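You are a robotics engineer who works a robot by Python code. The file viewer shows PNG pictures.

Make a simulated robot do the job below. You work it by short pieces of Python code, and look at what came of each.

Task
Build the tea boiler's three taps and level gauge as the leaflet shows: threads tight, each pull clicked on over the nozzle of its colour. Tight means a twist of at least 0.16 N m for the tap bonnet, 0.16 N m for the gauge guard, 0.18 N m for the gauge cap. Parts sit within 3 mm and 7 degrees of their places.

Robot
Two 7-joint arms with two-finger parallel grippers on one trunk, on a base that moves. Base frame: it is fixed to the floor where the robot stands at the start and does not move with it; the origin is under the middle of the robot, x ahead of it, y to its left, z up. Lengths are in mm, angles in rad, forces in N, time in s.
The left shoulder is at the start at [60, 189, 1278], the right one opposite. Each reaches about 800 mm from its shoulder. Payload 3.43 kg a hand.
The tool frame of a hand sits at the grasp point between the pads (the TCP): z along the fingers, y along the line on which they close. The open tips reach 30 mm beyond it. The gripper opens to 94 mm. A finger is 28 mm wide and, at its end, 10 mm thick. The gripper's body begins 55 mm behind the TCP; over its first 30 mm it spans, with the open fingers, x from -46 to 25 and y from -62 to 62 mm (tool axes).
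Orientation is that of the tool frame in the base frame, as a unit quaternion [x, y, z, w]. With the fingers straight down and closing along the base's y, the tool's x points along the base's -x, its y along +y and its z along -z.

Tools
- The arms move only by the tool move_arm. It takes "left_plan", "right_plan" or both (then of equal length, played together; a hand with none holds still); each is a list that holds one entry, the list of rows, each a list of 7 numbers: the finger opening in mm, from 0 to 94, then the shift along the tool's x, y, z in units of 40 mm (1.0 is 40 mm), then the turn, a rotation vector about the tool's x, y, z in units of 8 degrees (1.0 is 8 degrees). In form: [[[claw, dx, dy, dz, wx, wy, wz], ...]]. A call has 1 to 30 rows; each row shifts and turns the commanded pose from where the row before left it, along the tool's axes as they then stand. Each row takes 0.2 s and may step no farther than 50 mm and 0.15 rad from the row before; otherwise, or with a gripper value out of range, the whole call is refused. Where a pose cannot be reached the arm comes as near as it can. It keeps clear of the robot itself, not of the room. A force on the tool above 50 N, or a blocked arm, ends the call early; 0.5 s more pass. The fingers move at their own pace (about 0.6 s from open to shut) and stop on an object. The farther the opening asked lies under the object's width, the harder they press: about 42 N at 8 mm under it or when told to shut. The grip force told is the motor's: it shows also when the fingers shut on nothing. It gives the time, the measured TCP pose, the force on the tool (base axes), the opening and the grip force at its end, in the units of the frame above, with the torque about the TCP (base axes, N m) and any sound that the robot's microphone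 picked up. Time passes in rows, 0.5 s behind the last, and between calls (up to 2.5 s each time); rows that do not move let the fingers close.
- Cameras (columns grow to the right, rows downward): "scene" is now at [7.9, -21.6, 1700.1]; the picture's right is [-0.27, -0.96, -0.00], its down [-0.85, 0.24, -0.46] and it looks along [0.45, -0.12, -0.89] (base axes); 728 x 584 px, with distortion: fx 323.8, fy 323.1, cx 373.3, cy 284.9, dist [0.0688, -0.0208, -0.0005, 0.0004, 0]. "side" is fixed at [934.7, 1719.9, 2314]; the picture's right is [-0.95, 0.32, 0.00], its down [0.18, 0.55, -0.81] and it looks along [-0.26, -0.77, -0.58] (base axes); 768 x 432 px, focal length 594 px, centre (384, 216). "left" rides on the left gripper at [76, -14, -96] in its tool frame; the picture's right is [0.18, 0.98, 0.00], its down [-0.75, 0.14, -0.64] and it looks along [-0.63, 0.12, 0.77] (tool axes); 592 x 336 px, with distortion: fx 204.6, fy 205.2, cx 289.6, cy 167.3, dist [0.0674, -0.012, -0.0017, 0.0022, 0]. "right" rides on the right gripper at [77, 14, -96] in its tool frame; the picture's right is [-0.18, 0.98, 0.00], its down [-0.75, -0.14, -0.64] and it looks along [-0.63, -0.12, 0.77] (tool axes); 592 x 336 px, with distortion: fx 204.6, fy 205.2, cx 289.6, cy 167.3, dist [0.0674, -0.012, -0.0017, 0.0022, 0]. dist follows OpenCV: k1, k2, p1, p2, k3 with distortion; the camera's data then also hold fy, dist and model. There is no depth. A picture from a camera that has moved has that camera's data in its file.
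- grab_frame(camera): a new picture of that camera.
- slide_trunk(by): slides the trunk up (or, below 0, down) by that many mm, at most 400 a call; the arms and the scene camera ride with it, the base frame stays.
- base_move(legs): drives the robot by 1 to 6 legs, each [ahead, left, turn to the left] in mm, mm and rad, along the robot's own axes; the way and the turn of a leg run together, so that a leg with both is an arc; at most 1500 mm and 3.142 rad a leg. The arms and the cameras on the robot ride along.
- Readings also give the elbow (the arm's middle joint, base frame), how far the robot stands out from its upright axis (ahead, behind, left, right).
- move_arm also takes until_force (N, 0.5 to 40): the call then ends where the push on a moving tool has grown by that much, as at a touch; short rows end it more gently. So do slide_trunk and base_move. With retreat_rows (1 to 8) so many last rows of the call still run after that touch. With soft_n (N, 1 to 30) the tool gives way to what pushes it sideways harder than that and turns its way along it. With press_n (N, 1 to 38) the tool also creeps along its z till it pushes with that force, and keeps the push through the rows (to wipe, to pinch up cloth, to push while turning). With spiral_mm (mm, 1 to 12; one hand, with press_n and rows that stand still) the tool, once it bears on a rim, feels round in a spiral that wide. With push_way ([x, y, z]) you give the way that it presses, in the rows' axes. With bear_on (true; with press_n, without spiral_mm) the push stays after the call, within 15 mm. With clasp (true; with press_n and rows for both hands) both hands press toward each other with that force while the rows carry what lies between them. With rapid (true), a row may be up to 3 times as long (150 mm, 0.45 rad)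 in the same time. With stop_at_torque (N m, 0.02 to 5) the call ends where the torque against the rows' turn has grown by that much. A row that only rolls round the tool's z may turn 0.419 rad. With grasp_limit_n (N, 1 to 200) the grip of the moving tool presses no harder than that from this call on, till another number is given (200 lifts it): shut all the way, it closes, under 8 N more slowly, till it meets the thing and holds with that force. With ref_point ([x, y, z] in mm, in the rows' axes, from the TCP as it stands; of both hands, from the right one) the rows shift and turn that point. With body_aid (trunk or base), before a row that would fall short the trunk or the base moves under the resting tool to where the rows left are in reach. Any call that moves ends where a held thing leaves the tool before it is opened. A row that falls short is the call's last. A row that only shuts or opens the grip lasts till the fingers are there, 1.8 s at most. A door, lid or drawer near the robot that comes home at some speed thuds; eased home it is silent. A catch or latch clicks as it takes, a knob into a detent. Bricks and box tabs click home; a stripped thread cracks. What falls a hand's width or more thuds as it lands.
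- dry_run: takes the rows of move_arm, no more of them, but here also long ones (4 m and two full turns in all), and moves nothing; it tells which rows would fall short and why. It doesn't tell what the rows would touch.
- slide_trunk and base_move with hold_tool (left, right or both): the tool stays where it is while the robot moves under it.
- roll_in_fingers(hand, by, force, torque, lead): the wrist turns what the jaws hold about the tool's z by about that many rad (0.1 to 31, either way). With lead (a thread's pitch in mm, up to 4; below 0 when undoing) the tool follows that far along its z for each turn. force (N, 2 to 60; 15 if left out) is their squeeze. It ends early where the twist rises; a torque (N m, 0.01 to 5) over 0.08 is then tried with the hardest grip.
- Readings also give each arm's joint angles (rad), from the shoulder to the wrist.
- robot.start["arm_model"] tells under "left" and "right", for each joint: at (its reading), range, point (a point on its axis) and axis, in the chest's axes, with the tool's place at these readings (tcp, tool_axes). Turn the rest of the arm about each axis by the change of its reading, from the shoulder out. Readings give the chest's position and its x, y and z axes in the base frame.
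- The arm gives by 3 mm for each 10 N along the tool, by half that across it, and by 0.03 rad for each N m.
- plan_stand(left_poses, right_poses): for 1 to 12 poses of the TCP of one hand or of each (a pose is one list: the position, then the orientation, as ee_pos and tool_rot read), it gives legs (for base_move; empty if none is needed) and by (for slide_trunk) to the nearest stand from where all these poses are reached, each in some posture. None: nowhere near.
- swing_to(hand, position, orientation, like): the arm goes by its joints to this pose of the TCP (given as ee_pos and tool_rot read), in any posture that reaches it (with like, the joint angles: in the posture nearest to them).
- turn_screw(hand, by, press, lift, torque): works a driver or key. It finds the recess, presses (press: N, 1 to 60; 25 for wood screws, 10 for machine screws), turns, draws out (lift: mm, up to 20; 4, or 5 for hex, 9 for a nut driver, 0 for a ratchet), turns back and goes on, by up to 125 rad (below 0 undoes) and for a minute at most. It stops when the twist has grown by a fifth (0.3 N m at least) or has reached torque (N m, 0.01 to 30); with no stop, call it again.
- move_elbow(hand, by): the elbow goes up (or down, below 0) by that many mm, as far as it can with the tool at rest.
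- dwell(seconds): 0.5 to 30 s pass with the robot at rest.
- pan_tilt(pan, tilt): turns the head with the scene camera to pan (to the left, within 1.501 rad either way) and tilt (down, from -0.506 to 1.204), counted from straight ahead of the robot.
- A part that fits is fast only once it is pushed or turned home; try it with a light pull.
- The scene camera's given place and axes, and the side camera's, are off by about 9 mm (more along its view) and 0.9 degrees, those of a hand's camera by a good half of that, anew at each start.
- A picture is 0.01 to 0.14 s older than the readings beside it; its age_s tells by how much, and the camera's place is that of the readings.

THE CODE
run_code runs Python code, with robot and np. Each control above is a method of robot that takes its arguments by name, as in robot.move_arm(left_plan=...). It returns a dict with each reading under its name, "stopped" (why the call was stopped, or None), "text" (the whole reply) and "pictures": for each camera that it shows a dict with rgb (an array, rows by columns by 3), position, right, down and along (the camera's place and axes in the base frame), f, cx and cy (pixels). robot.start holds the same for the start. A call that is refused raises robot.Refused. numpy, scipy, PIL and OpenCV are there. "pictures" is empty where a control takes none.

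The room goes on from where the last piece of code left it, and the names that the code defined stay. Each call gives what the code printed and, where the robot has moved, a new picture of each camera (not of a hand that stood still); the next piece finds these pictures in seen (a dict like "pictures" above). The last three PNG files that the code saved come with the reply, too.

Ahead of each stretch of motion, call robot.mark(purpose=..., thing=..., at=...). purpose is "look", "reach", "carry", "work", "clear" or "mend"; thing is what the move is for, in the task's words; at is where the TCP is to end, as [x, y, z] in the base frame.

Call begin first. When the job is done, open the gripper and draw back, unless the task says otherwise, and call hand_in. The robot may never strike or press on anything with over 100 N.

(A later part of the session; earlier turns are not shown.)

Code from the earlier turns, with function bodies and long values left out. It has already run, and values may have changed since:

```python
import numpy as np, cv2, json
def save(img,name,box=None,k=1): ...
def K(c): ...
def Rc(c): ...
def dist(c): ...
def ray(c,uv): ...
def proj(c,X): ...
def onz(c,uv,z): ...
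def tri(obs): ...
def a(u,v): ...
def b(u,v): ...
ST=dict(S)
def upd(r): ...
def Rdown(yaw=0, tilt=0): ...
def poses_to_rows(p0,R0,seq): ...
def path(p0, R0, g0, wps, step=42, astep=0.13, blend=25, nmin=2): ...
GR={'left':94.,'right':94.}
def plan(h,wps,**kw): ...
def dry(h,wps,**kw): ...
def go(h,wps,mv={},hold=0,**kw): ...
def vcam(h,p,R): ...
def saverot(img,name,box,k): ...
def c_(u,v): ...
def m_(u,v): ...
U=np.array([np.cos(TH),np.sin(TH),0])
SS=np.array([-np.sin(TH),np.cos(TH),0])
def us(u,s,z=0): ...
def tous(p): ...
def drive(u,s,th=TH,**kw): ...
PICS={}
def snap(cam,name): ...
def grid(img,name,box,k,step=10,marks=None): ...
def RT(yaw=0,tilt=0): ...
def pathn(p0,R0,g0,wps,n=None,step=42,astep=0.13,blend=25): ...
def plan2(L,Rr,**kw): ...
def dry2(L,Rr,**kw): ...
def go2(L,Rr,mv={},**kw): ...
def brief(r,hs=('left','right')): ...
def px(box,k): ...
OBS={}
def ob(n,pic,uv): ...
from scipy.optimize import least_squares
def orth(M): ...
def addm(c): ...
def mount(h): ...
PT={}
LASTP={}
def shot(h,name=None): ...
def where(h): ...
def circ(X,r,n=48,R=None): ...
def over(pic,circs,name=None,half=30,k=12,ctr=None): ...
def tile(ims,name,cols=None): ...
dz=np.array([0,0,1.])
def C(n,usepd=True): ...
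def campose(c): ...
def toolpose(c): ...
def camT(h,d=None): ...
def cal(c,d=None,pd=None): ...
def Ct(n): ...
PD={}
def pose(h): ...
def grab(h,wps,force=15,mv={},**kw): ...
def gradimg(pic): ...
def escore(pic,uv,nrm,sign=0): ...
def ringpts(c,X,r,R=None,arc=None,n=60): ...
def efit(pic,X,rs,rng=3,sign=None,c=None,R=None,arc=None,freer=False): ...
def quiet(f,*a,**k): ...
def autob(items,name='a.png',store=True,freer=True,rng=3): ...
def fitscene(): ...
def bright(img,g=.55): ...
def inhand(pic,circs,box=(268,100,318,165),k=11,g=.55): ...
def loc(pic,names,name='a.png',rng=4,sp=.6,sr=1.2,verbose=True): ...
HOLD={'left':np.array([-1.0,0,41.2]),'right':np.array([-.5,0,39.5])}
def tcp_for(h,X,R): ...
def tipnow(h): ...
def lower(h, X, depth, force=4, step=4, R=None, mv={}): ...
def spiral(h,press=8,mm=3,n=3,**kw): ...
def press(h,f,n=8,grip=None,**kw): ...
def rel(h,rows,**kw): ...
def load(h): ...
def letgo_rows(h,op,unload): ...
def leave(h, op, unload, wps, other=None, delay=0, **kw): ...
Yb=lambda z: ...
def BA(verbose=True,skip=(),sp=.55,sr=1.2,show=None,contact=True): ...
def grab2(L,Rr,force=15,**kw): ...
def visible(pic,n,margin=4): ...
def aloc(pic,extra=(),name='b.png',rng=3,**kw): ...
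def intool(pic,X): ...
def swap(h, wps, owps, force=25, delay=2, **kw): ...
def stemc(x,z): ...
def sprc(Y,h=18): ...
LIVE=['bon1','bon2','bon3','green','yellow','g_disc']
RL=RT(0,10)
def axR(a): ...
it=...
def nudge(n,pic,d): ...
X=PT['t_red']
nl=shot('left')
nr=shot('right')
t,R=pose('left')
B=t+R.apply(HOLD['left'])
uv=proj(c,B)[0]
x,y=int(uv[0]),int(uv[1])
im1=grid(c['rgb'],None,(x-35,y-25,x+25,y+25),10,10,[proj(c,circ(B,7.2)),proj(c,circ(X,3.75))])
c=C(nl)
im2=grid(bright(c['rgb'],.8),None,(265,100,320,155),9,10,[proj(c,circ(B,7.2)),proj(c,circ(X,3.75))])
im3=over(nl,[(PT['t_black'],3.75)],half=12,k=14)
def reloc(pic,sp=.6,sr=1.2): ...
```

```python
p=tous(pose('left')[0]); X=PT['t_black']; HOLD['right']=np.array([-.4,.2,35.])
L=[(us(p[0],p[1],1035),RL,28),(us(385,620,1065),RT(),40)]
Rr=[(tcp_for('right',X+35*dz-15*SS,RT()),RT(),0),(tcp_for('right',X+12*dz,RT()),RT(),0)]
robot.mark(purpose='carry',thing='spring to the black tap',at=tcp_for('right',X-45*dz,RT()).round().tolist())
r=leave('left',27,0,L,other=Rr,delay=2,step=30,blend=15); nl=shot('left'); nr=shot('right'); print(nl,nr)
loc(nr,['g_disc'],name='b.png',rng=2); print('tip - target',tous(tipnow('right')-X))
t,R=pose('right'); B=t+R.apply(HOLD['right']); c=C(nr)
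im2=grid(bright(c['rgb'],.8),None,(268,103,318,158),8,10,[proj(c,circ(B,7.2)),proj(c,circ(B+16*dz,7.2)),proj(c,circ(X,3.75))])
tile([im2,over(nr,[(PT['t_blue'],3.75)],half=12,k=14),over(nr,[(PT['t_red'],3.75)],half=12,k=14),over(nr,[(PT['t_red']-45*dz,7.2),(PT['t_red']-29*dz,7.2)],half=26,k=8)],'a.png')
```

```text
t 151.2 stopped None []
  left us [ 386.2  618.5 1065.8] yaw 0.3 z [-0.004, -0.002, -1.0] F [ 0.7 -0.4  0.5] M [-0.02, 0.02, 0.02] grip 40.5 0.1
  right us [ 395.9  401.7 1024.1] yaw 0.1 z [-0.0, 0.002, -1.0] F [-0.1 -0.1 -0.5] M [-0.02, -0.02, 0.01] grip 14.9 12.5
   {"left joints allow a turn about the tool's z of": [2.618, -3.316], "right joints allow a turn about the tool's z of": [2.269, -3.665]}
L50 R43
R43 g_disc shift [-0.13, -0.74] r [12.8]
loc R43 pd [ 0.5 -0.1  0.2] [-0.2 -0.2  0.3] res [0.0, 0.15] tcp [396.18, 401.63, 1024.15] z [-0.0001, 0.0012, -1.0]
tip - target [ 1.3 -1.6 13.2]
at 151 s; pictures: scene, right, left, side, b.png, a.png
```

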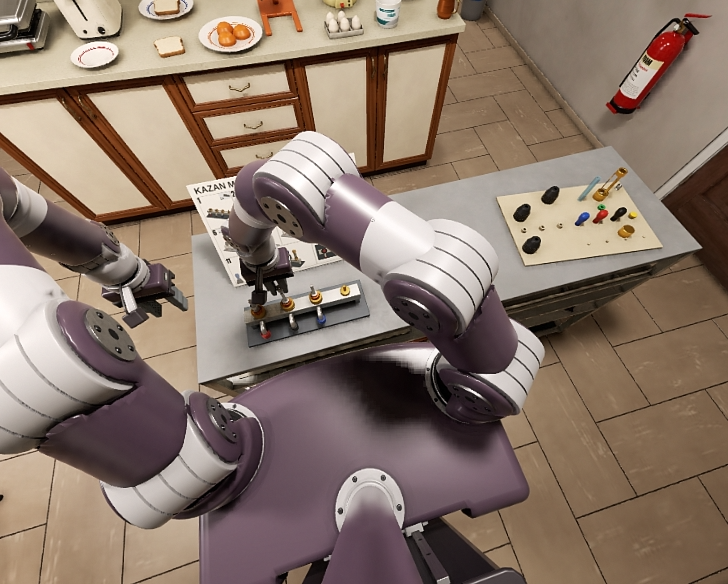

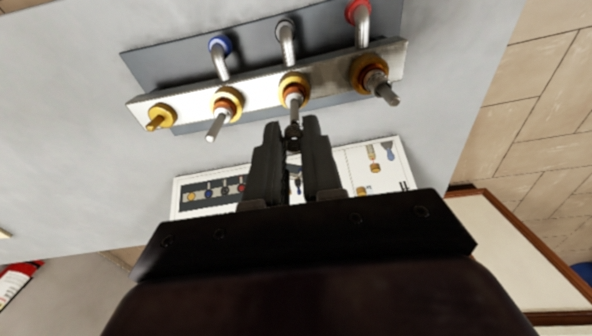

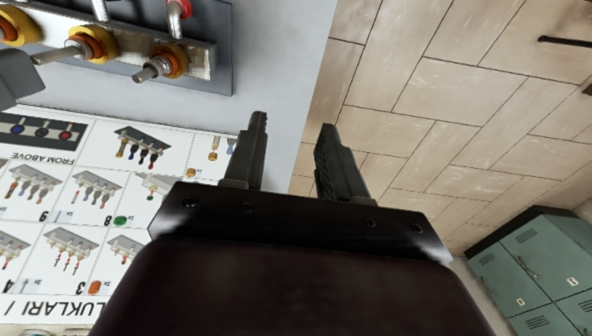

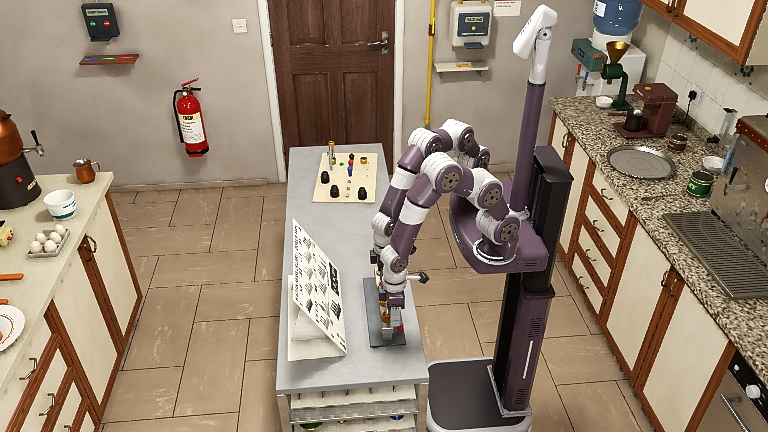

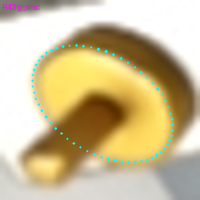

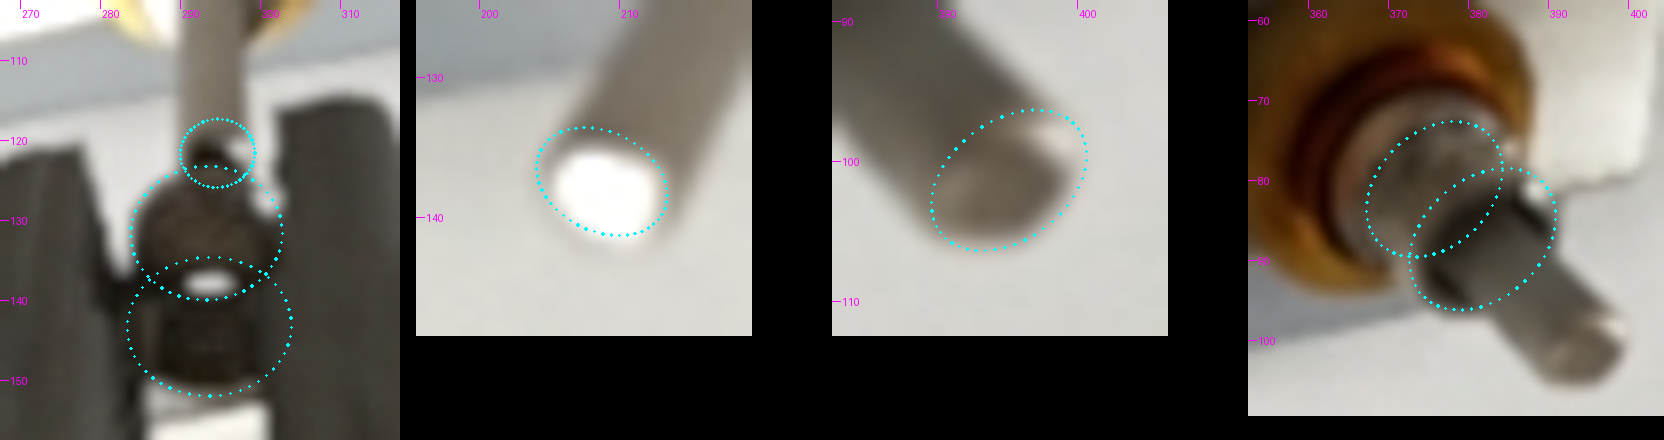

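```python
nudge('t_blue','R43',(.4,.6)); nudge('t_red','R43',(-.7,.2)); nudge('t_black','R43',(-.3,.2)); reloc('R43')
print(tous(tipnow('right')-X))
r=lower('right',X,48,force=3,step=5); e_=tous(tipnow('right')-X)
if e_[2]<-41:
    p=tous(pose('right')[0])
    Rr=[(us(p[0],p[1],1035),RT(),28),(us(400,320,1060),RT(),30),(us(470,0,1060),RT(),30)]
    L=[(us(400,430,1060),RT(),62)]
    robot.mark(purpose='clear',thing='spring on the black tap',at=Rr[-1][0].round().tolist())
    r=leave('right',27,0,Rr,other=L,delay=4,step=38,blend=15); nl=shot('left'); nr=shot('right'); print(nl,nr)
Y=PT['bon2']
def bonc(Y,dzs=(0,0,27,53.5),rs=(4.4,12.5,21,21)): return [(Y-d*dz,r_) for d,r_ in zip(dzs,rs)]
tile([over(k,bonc(PT[b_]),half=55,k=4.5) for k,b_ in(('R12','bon2'),('L12','bon1'),('L44','bon3'))],'a.png')
```

```text
[ 0.9 -1.4 13.6]
t 154.6 stopped stopped in row 14 (right hand): the force on the tool changed by as much as was asked; the commanded pose now lies on the row's line, as far along as the tool got []
  right us [394.  402.7 968.8] yaw 0.1 z [-0.0, 0.002, -1.0] F [ 0.3 -0.1  0.6] M [-0.04, 0.0, 0.0] grip 14.9 11.6
   {"right joints allow a turn about the tool's z of": [2.269, -3.665], 'stopped in row 14 (right hand)': "the force on the tool changed by as much as was asked; the commanded pose now lies on the row's line, as far along as the tool got"}
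R44 tip - target [ -0.9  -0.2 -41.5]
t 159.7 stopped None []
  left us [ 399.4  429.7 1061.1] yaw 0.1 z [0.002, 0.002, -1.0] F [ 0.5 -0.7  0.5] M [0.0, -0.01, -0.01] grip 61.3 0.1
  right us [ 469.5    0.  1060.2] yaw -0.2 z [-0.001, -0.006, -1.0] F [ 0.3  0.1 -1.2] M [0.06, -0.03, 0.0] grip 35.2 0.0
   {"left joints allow a turn about the tool's z of": [3.142, -2.793], "right joints allow a turn about the tool's z of": [3.142, -2.618]}
L51 R45
at 160 s; pictures: scene, right, left, side, a.png
```

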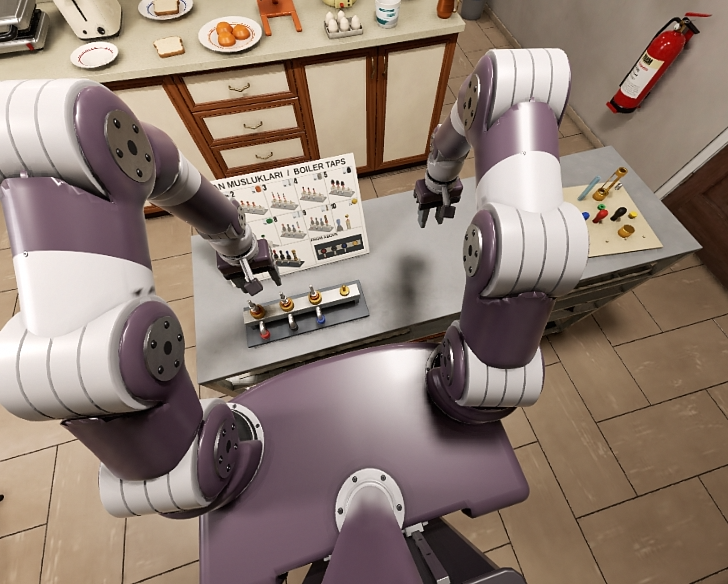

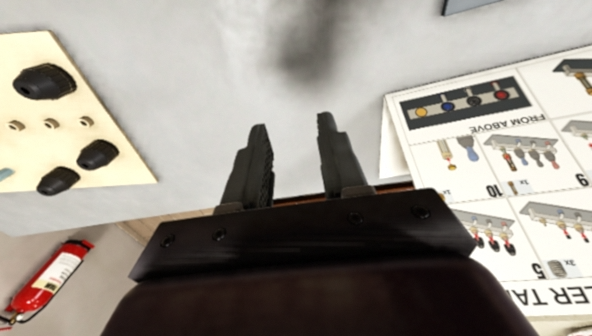

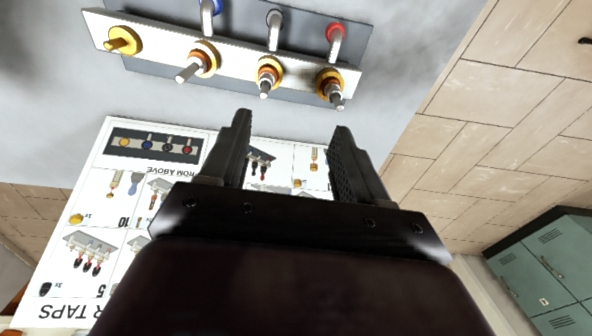

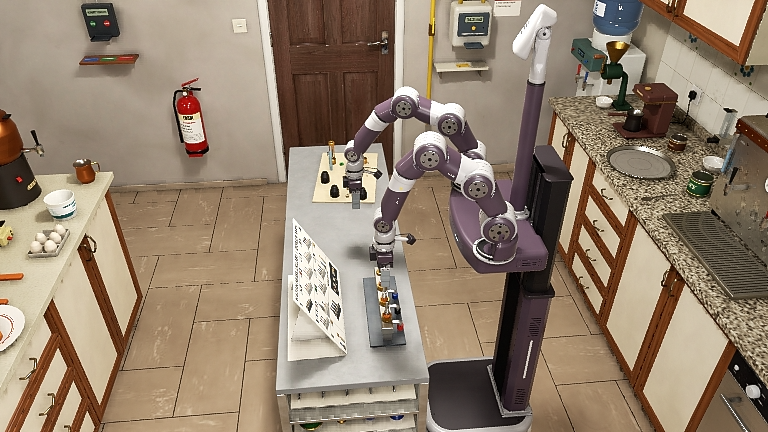

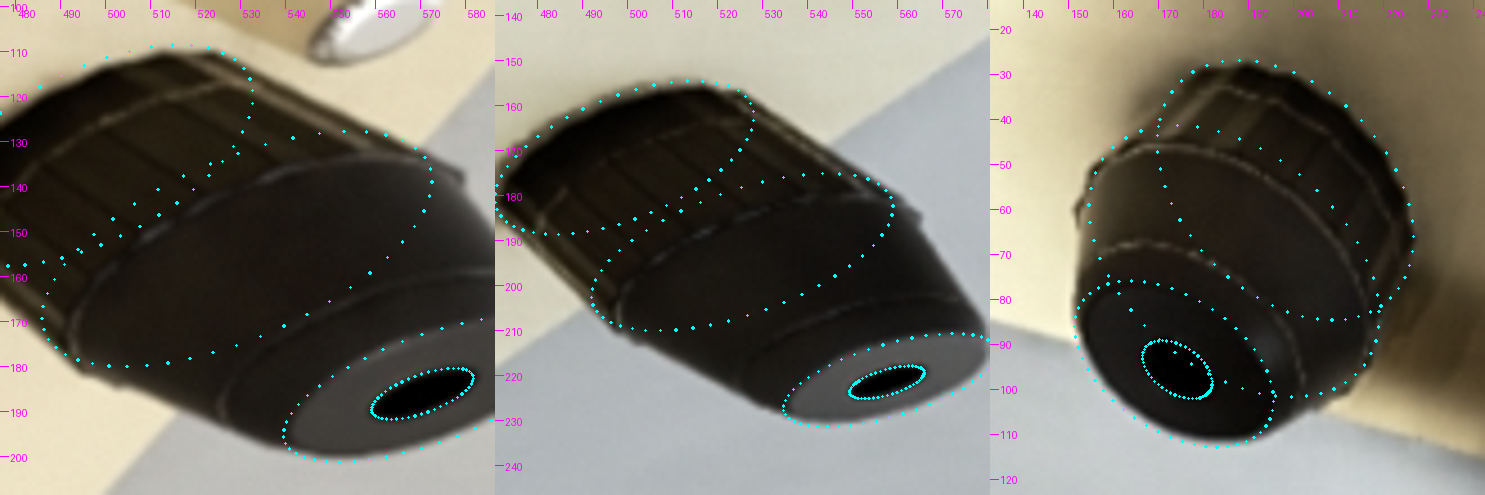

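```python
im0=grid(PICS['L51']['rgb'],None,(165,40,355,120),5,10)
robot.mark(purpose='reach',thing='third spring and first bonnet',at=(PT['spr2']+18*dz).round().tolist())
r=drive(12,-470)
RR=RT(-32); tr_=PT['spr2']+18*dz; tl=PT['bon1'].copy(); tl[2]=865.5
L=[(tl+110*dz,RT(),62),(tl+65*dz,RT(),62)]; Rr=[(tr_+140*dz-10*U,RR,30),(tr_+45*dz,RR,30)]
d=dry2(L+[(tl,RT(),62)],Rr+[(tr_,RR,30)])
if 'every row' in d['text']:
    r=go2(L,Rr,step=35,blend=15); nl=shot('left'); nr=shot('right'); print(nl,nr)
    aloc(nr,name='c.png'); aloc(nl,name=None); loc(nl,['bon1'],name='b.png')
    tile([im0,over(nr,sprc(PT['spr2']),half=20,k=10)],'a.png')
```

```text
t 165.0 stopped None []
  left us [ 407.7 -347.9 1060.9] yaw -0.1 z [-0.0, 0.002, -1.0] F [-0.5  0.4 -0.8] M [0.02, 0.0, 0.02] grip 61.3 0.0
  right us [ 476.6 -778.6 1061.4] yaw -0.6 z [0.001, -0.006, -1.0] F [-1.  -0.4 -0.5] M [-0.02, 0.01, 0.04] grip 32.5 0.0
base [  13.9 -478.4    0. ] -12.948846169956605
9 every row is in reach
t 167.0 stopped None []
  left us [ 427.1 -347.8  930.8] yaw -0.1 z [-0.002, 0.002, -1.0] F [ 0.5  0.2 -0.6] M [-0.0, 0.01, -0.01] grip 61.3 0.1
  right us [ 574.9 -745.7  909.9] yaw -32.0 z [0.0, 0.0, -1.0] F [ 0.3  0.2 -0.5] M [0.0, -0.02, -0.02] grip 30.8 0.0
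   {"left joints allow a turn about the tool's z of": [3.142, -2.793], "right joints allow a turn about the tool's z of": [2.618, -3.316]}
L52 R46
no features
loc L52 pd [-0.5 -0.4 -0.3] [-0.1  0.1 -0. ] res [-0.07, -0.12] tcp [427.05, -349.0, 930.16] z [-0.0003, 0.0013, -1.0]
L52 bon1 shift [0.05, 0.13] r [4.7]
loc L52 pd [-0.5 -0.4 -0.3] [-0.1  0.1 -0. ] res [-0.06, -0.12] tcp [427.04, -348.99, 930.16] z [-0.0003, 0.0013, -1.0]
at 167 s; pictures: scene, right, left, side, b.png, a.png
```

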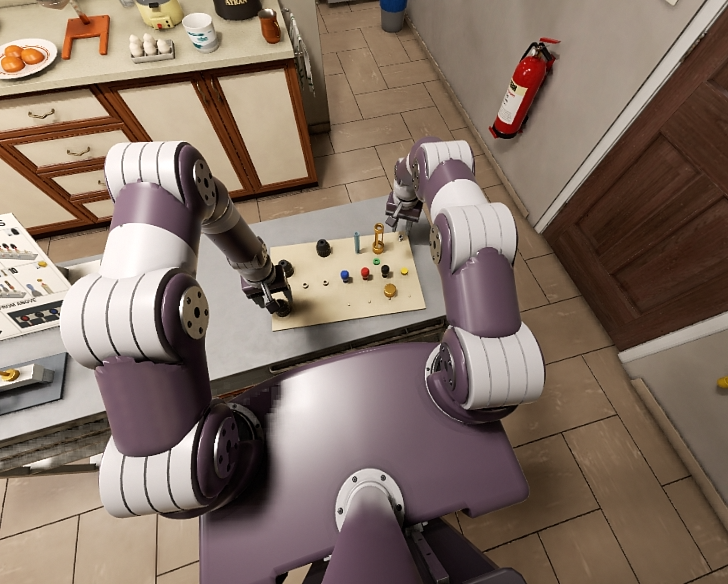

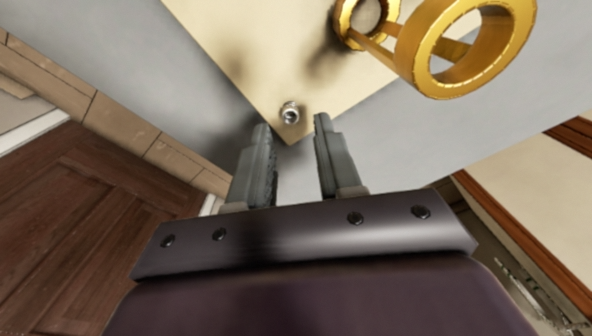

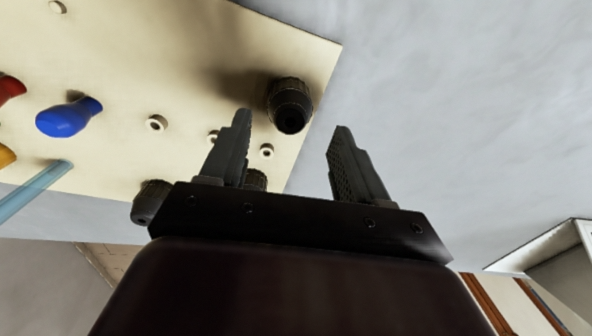

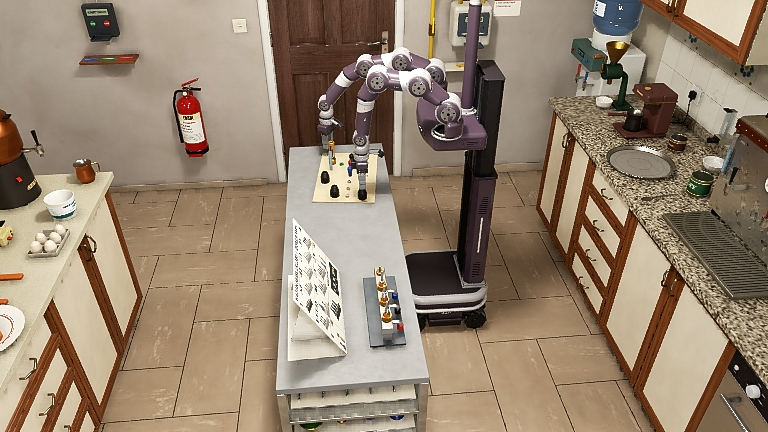

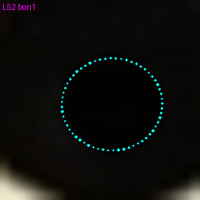

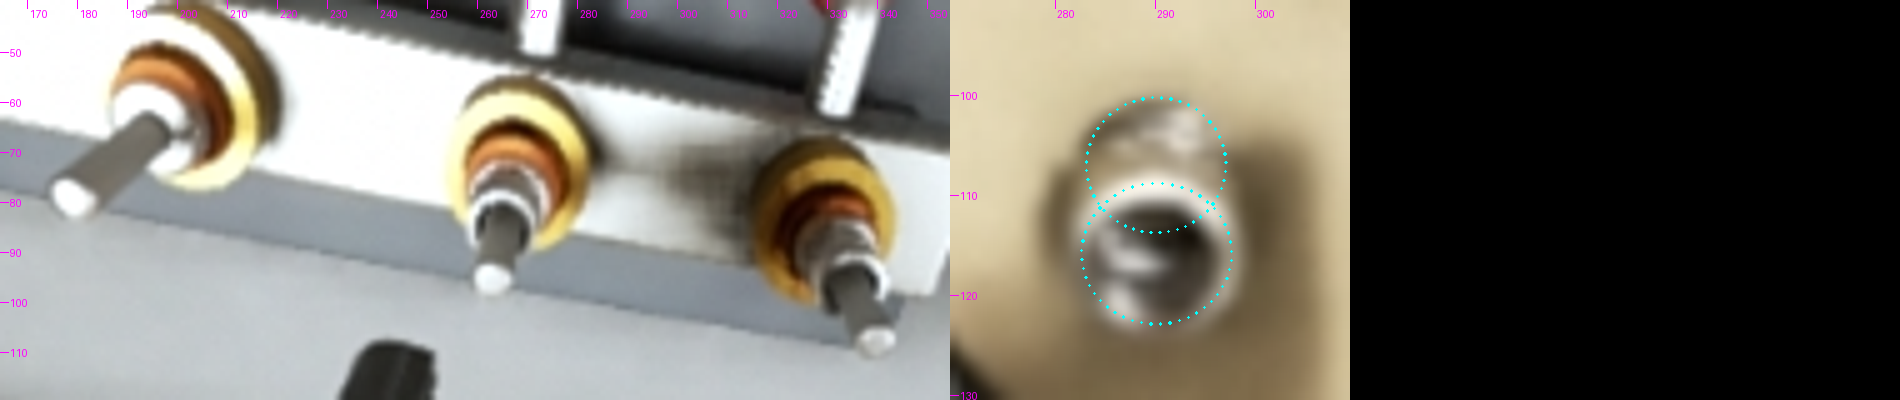

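```python
PT['spr2']=onz(C('R46'),(290.3,116.2),846.5); print(tous(PT['spr2']),intool('R46',PT['guard']))
tr_=PT['spr2']+18*dz
r=grab2([(tl,RT(),62)],[(tr_,RR,30)],force=14,step=20); nl=shot('left'); nr=shot('right'); print(nl,nr)
LIVE.remove('bon1'); aloc(nl,name=None); aloc(nr,name=None)
TOP={'left':intool(nl,PT['bon1']),'right':intool(nr,PT['spr2'])}; print(TOP)
pl=tous(pose('left')[0]); pr=tous(pose('right')[0])
L=[(us(pl[0],pl[1],960),RT(),0),(us(385,-170,1065),RT(),0)]
Rr=[(us(pr[0],pr[1],1010),RR,0),(us(500,-680,1055),RT(-15),0),(us(390,-470,1055),RT(),0)]
robot.mark(purpose='carry',thing='third spring and first bonnet',at=Rr[-1][0].round().tolist())
r=go2(L,Rr); nl=shot('left'); nr=shot('right'); print(nl,nr)
T=TOP['left']; T2=TOP['right']
tile([inhand(nl,[([T[0],0,T[2]],4.6),([T[0],0,T[2]],12.5),([T[0],0,T[2]+53.5],20.7)],box=(255,100,330,200),k=7,g=.5),inhand(nr,[([T2[0],0,T2[2]],7.2),([T2[0],0,T2[2]+17],7.2)],box=(272,110,312,162),k=11,g=.7)],'a.png')
```

```text
[ 574.7 -748.   846.5] [ 56.2  55.6 -36.3]
t 170.2 stopped None []
  left us [ 428.  -350.3  867. ] yaw -0.2 z [-0.002, 0.002, -1.0] F [-0.   0.5  0.7] M [0.01, -0.03, 0.01] grip 42.0 11.7
  right us [ 574.4 -748.5  865.5] yaw -31.9 z [-0.004, 0.003, -1.0] F [0.8 0.2 1.4] M [-0.02, 0.03, 0.02] grip 15.0 12.4
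   {'left_mean force': [-0.1, 0.14, -0.07], 'right_mean force': [-0.18, -0.1, 0.38], "left joints allow a turn about the tool's z of": [3.142, -2.793], "right joints allow a turn about the tool's z of": [2.618, -3.316]}
L53 R47
no features
no features
{'left': array([  0.1,   1. , -13.8]), 'right': array([-0.1,  0.8, 19.3])}
t 174.1 stopped None []
  left us [ 384.2 -168.8 1064.9] yaw 0.3 z [0.001, -0.006, -1.0] F [ 0.2  0.7 -0.3] M [0.0, -0.01, 0.05] grip 42.0 11.4
  right us [ 389.2 -469.4 1052.5] yaw -0.2 z [0.006, 0.001, -1.0] F [-0.5 -0.2 -0.5] M [-0.01, 0.01, 0.0] grip 15.0 11.8
   {"left joints allow a turn about the tool's z of": [2.618, -3.316], "right joints allow a turn about the tool's z of": [2.443, -3.491]}
L54 R48
at 174 s; pictures: scene, right, left, side, a.png
```

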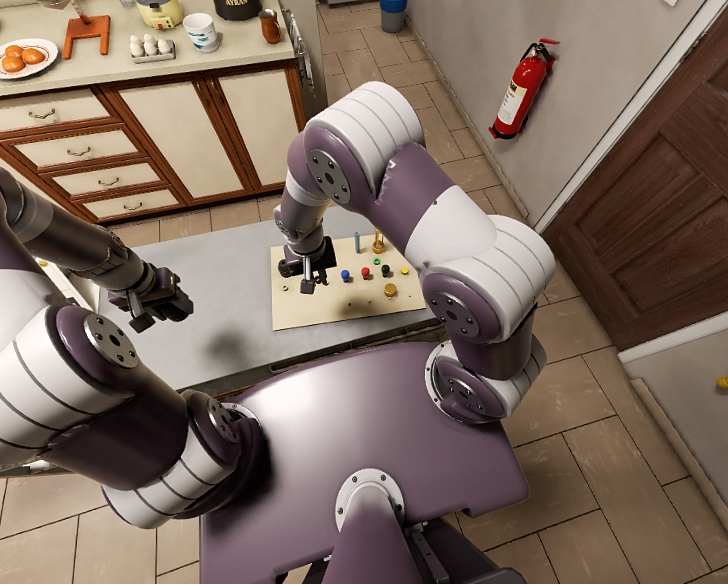

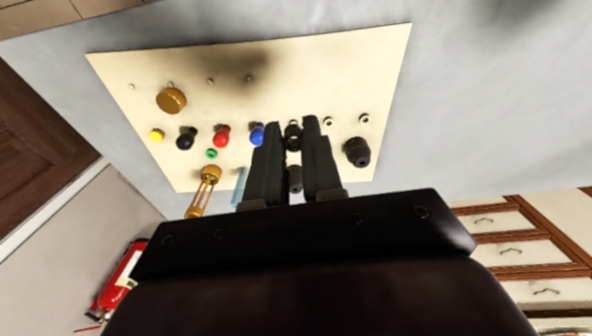

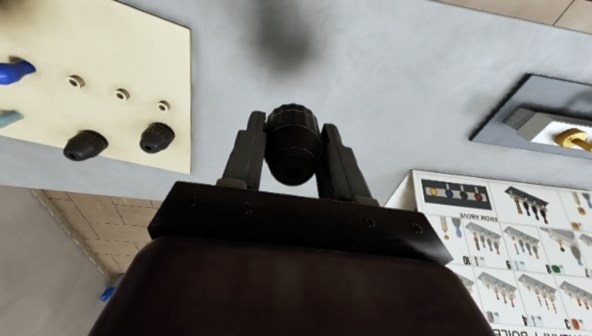

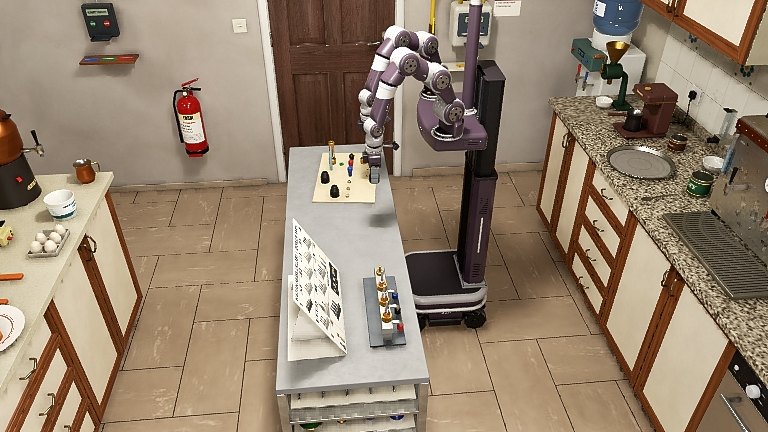

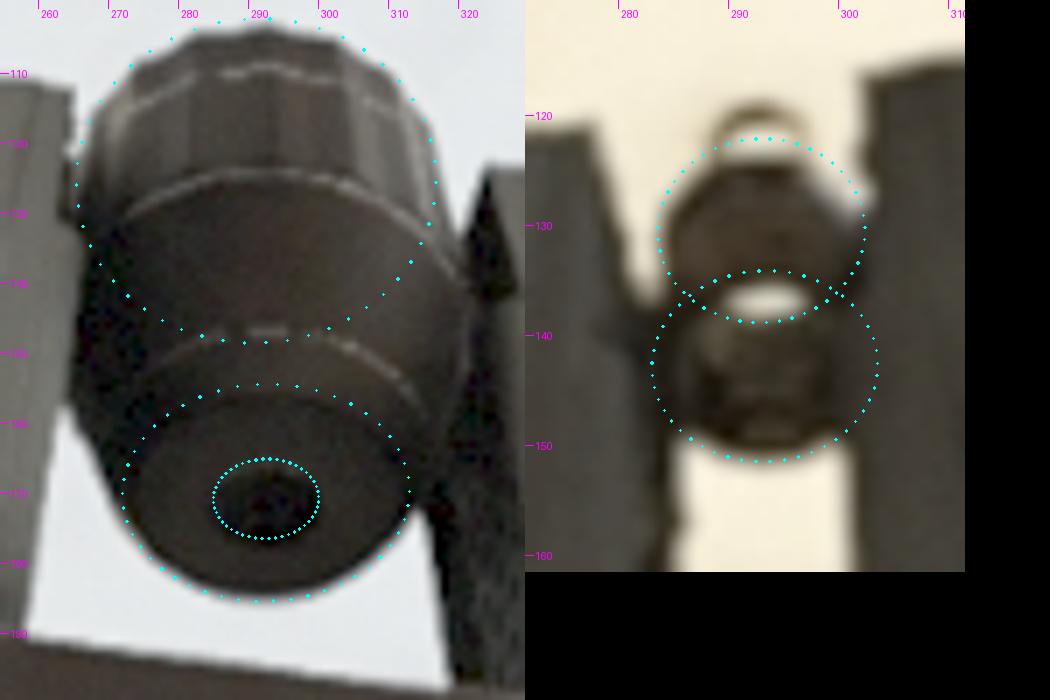

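```python
HOLD['right']=np.array([-.5,0.1,37.5]); X=PT['t_blue']
robot.mark(purpose='carry',thing='spring to the blue tap',at=tcp_for('right',X-45*dz,RT()).round().tolist())
r=drive(5,290)
r=go('right',[(tcp_for('right',X+10*dz,RT()),RT(),0)],step=25); nr=shot('right'); nl=shot('left'); print(nl,nr)
loc(nr,['g_disc'],name='b.png',rng=1.5); print('tip - target',tous(tipnow('right')-X))
t,R=pose('right'); B=t+R.apply(HOLD['right']); c=C(nr)
im2=grid(bright(c['rgb'],.8),None,(268,103,318,158),8,10,[proj(c,circ(B,7.2)),proj(c,circ(X,3.75))])
tile([im2,over(nr,[(PT['t_black'],3.75)],half=12,k=14),over(nr,[(PT['t_red'],3.75)],half=12,k=14),over(nl,[(PT['t_red'],3.75)],half=12,k=14)],'a.png')
```

```text
t 178.5 stopped None []
  left us [ 381.3  596.7 1063.1] yaw -0.2 z [0.002, -0.004, -1.0] F [ 0.  -0.5 -0.9] M [0.02, 0.01, 0.0] grip 42.0 10.8
  right us [ 383.9  295.9 1052. ] yaw -0.5 z [0.006, -0.001, -1.0] F [ 0.3 -1.  -0.6] M [0.01, -0.01, 0.0] grip 15.0 11.2
base [  7.8 291.2   0. ] -13.235325067522018
t 179.6 stopped None []
  right us [ 394.1  330.6 1024. ] yaw -0.1 z [0.0, -0.004, -1.0] F [-1.5 -0.5 -0.6] M [0.03, -0.01, 0.03] grip 15.0 11.8
   {"right joints allow a turn about the tool's z of": [2.269, -3.491]}
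L55 R49
R49 g_disc shift [-1.7, -1.55] r [12.91]
loc R49 pd [1.7 0.9 0. ] [ 0.3 -0.4  0.3] res [0.24, 0.17] tcp [395.7, 331.83, 1024.12] z [0.0008, -0.005, -1.0]
tip - target [ 0.3  2.1 10.3]
at 180 s; pictures: scene, right, left, side, b.png, a.png
```

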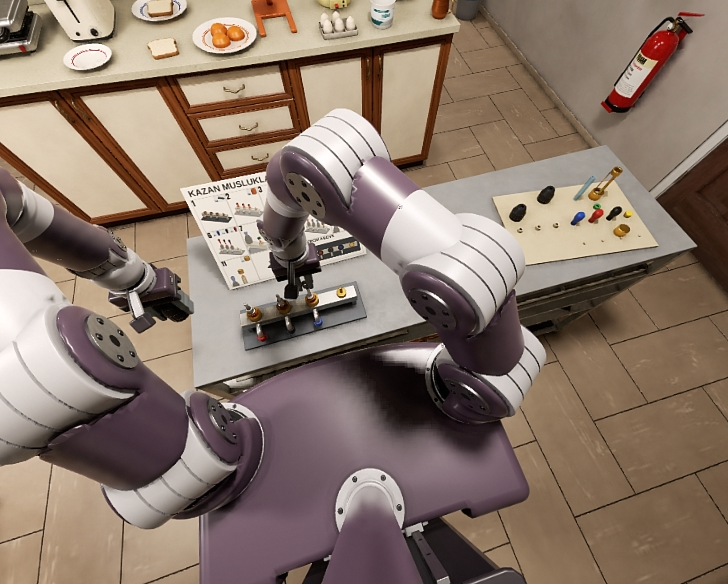

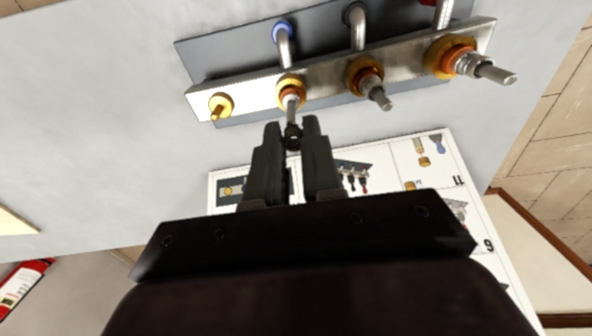

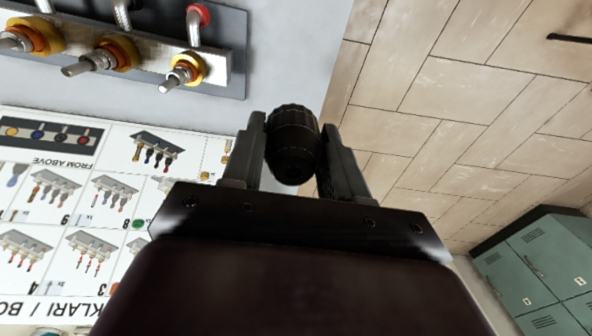

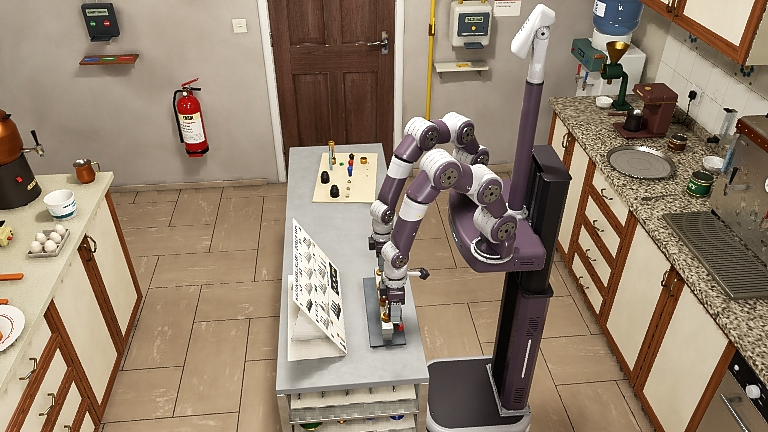

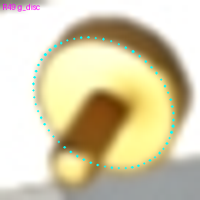

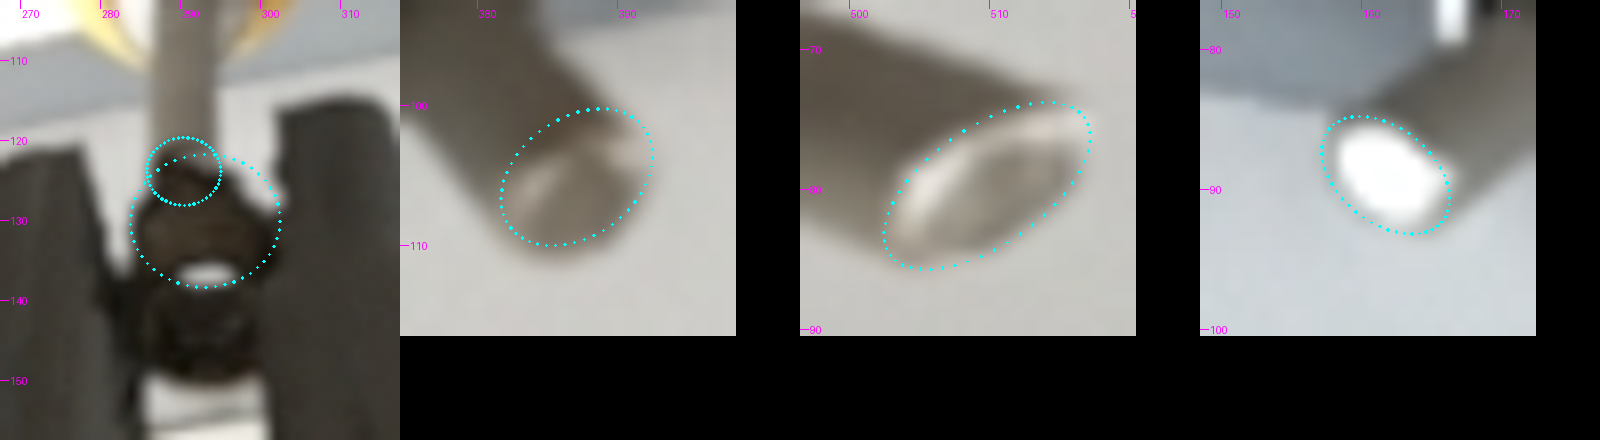

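```python
nudge('t_black','R49',(0,1.1)); nudge('t_red','R49',(.3,.2)); nudge('t_blue','R49',(-.1,.5)); reloc('R49',sp=1.)
print(tous(tipnow('right')-X))
r=lower('right',X,48,force=3,step=5); e_=tous(tipnow('right')-X)
HOLD['left']=np.array([-.3,0,39.5])
if e_[2]<-41.5:
    p=tous(pose('right')[0]); X=PT['t_red']
    Rr=[(us(p[0],p[1],1035),RT(),28),(us(392,245,1075),RT(),60)]
    L=[(tcp_for('left',X+22*dz,RT()),RT(),0)]
    robot.mark(purpose='carry',thing='bonnet to the red tap',at=tcp_for('left',PT['s_red'],RT()).round().tolist())
    r=leave('right',27,0,Rr,other=L,delay=1,step=30,blend=15); nl=shot('left'); nr=shot('right'); print(nl,nr)
    loc(nl,['g_disc'],name='b.png',rng=2) if visible(nl,'g_disc') else None
    print('tip - target',tous(tipnow('left')-X))
    tile([over(nl,[(PT[k],3.75)],half=12,k=14) for k in('t_black','t_blue')]+[over(nl,[(PT['s_red'],16.9),(PT['s_red']-16*dz,16.9)],half=24,k=7),over(nr,[(PT['t_blue']-45*dz,7.2),(PT['t_blue']-27*dz,7.2)],half=24,k=7)],'a.png')
```

```text
[0.1 2.2 9.8]
t 183.0 stopped stopped in row 13 (right hand): the force on the tool changed by as much as was asked; the commanded pose now lies on the row's line, as far along as the tool got []
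  right us [394.7 329.3 968.2] yaw 0.1 z [0.002, 0.002, -1.0] F [ 0.6  0.5 -0.1] M [-0.05, 0.04, 0.01] grip 15.0 11.5
   {"right joints allow a turn about the tool's z of": [2.269, -3.491], 'stopped in row 13 (right hand)': "the force on the tool changed by as much as was asked; the commanded pose now lies on the row's line, as far along as the tool got"}
R50 tip - target [ -1.2  -0.4 -45.4]
t 185.4 stopped None []
  left us [ 393.5  477.3 1038. ] yaw -0.2 z [-0.0, 0.004, -1.0] F [ 0.6 -0.4 -0.7] M [0.03, -0.0, 0.01] grip 42.0 11.3
  right us [ 393.6  243.5 1075.2] yaw -0.1 z [-0.002, -0.0, -1.0] F [ 0.1  0.5 -0.2] M [0.02, 0.0, 0.0] grip 60.4 0.0
   {"left joints allow a turn about the tool's z of": [2.967, -2.967], "right joints allow a turn about the tool's z of": [2.618, -3.316]}
L56 R51
L56 g_disc shift [0.08, 0.5] r [12.82]
loc L56 pd [-0.3 -0.  -0.1] [ 0.1  0.1 -0.2] res [0.01, -0.06] tcp [392.87, 477.3, 1038.01] z [-0.0009, 0.0033, -1.0]
tip - target [-0.7 -1.4 22.1]
at 185 s; pictures: scene, right, left, side, b.png, a.png
```

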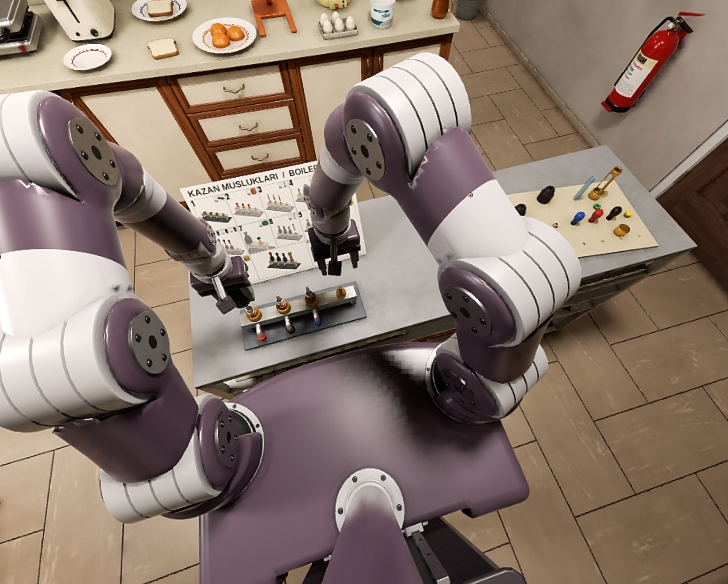

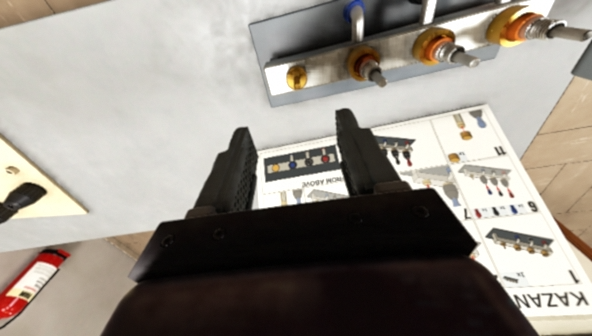

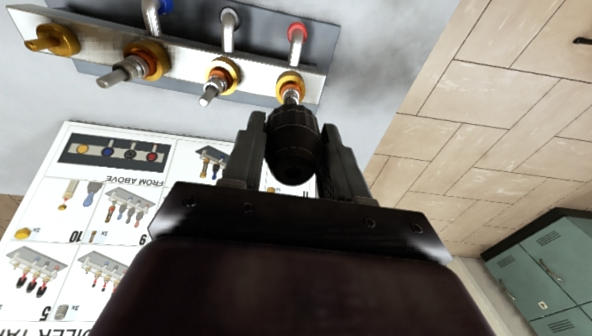

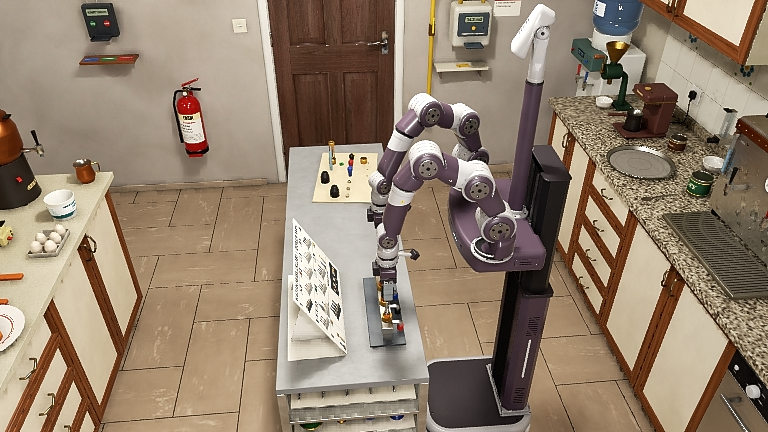

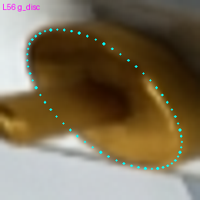

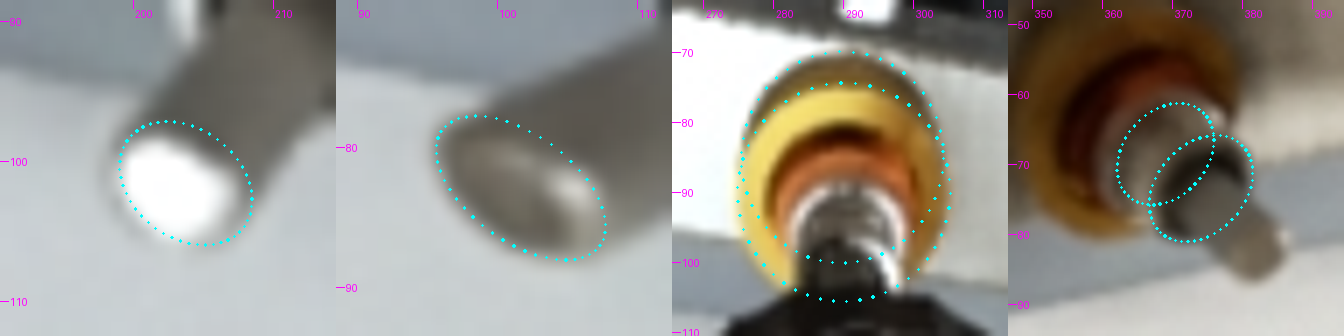

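```python
X=PT['s_red'].copy(); X[:2]=(PT['s_red'][:2]+PT['t_red'][:2])/2; print(tous(X))
r=lower('left',X,10,force=4,step=5)
n=LASTP['left']; nr=shot('right')
tile([over(n,[(PT[k],3.75)],half=12,k=14) for k in('t_black',)]+[grid(bright(PICS[n]['rgb'],.55),None,(255,90,330,200),5,10),grid(bright(PICS[nr]['rgb'],.7),None,(480,0,592,80),6,10)],'a.png')
```

```text
[393.7 478.4 915.1]
t 190.2 stopped stopped in row 20 (left hand): the force on the tool changed by as much as was asked; the commanded pose now lies on the row's line, as far along as the tool got []
  left us [394.3 478.9 948.6] yaw -0.2 z [0.002, 0.002, -1.0] F [ 0.8  0.5 -0.4] M [0.02, -0.03, -0.01] grip 41.8 12.4
   {"left joints allow a turn about the tool's z of": [2.967, -5.76], 'stopped in row 20 (left hand)': "the force on the tool changed by as much as was asked; the commanded pose now lies on the row's line, as far along as the tool got"}
L57 tip - target [ 0.4  0.4 -7. ]
at 190 s; pictures: scene, left, side
```

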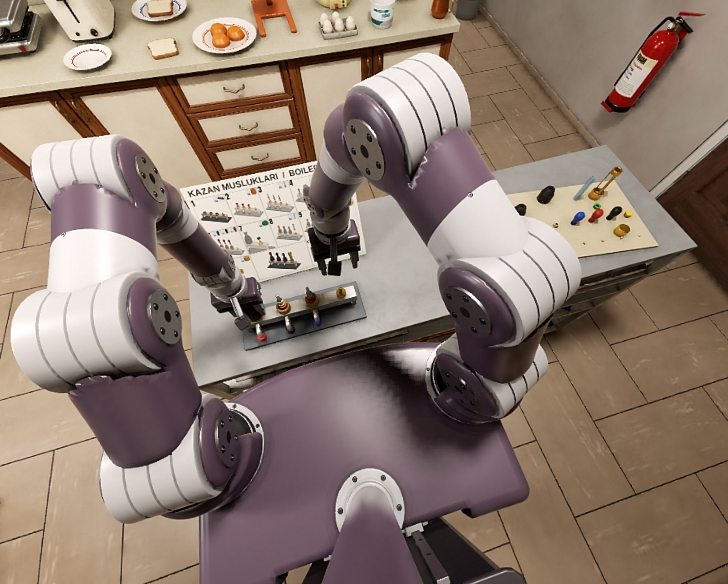

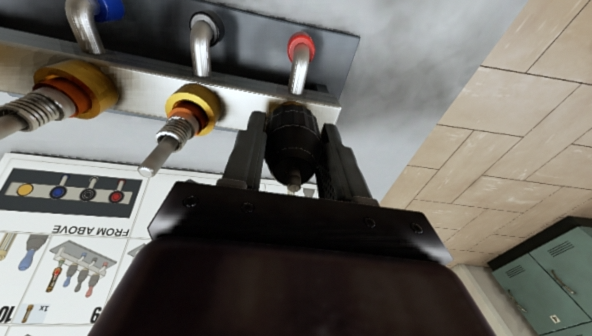

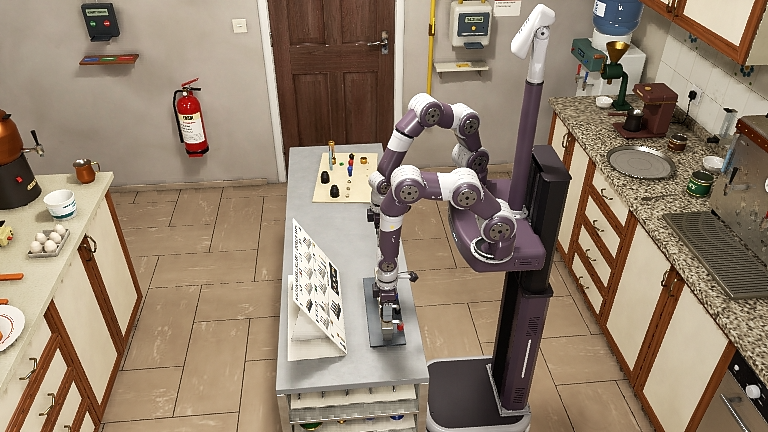

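```python
def txt(r): print([l for l in r['text'].split('\n') if not any(l.startswith(k) for k in('left_','right_','t:','trunk','robot x','stands','chest','head'))])
def turn(h,ang,step=.25,**kw):
    n=int(np.ceil(abs(ang)/step)); rows=[[GR[h],0,0,0,0,0,ang/n/np.radians(8)]]*n
    r=upd(robot.move_arm(**{h+'_plan':[rows]},**kw)); brief(r,(h,)); return r
robot.mark(purpose='work',thing='bonnet on the red tap',at=(pose('left')[0]-3*dz).round().tolist())
r=turn('left',2.6,press_n=5,stop_at_torque=.15,grasp_limit_n=20); n=shot('left'); where('left'); print(ST['left_joint angles'])
```

```text
t 192.8 stopped None []
  left us [395.3 478.5 947.9] yaw -148.8 z [0.004, 0.001, -1.0] F [ 3.2 -0.9  5. ] M [0.0, 0.0, 0.02] grip 41.3 20.3
   {"left joints allow a turn about the tool's z of": [0.349, -6.283]}
  true left [394.98, 478.7, 947.61] yaw -148.79 z [0.0038, 0.0013, -1.0]
[0.0, 0.775, 0.415, 1.887, -0.024, 0.059, -2.564]
at 193 s; pictures: scene, left, side
```

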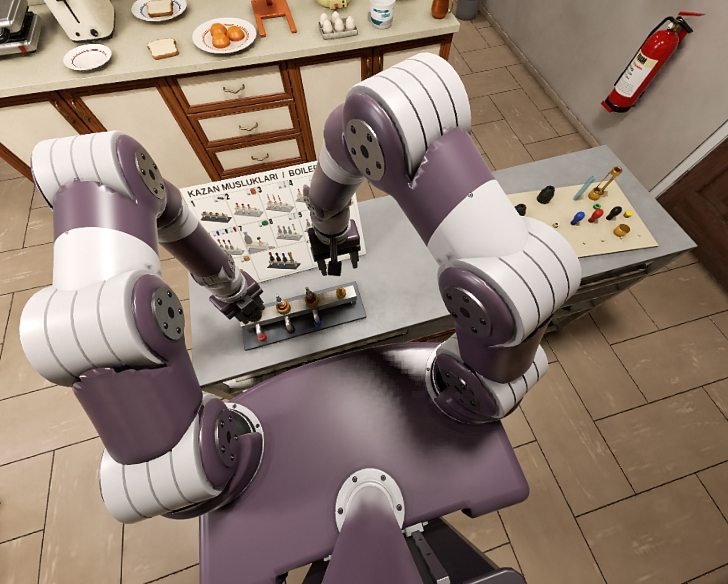

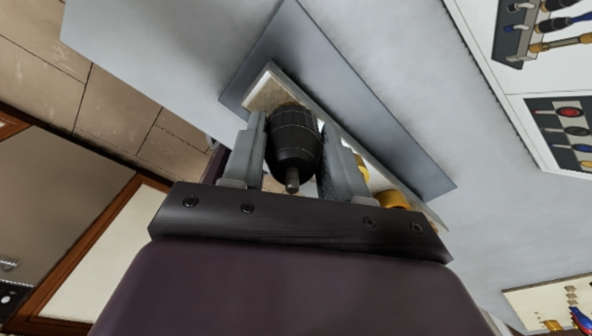

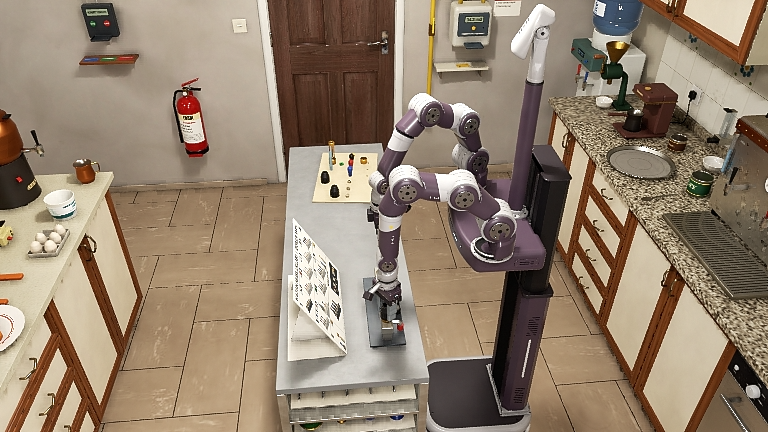

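```python
r=upd(robot.roll_in_fingers(hand='left',by=14,force=15,torque=.24,lead=2)); brief(r,('left',)); txt(r); GR['left']=r['left_grip_width']
n=shot('left'); where('left'); print(ST['left_joint angles'])
nr=shot('right'); grid(bright(PICS[nr]['rgb'],.7),'a2.png',(440,0,592,90),5,10)
```

```text
t 258.5 stopped None []
  left us [392.7 477.3 943.3] yaw 38.2 z [-0.004, -0.002, -1.0] F [-0.6 -0.   0.3] M [-0.01, 0.01, -0.02] grip 63.1 0.2
   {'left_mean force': [0.25, -0.11, -0.17], 'right_mean force': [0.01, 0.01, 0.14], 'fingers rolled': 12.427, 'strokes': 7}
['fingers rolled: 12.427', 'strokes: 7']
  true left [393.15, 477.97, 942.63] yaw 38.21 z [-0.0044, -0.0008, -1.0]
[-0.002, 1.082, -0.134, 2.197, 0.522, 0.0, 0.155]
at 259 s; pictures: scene, left, side, a2.png
```

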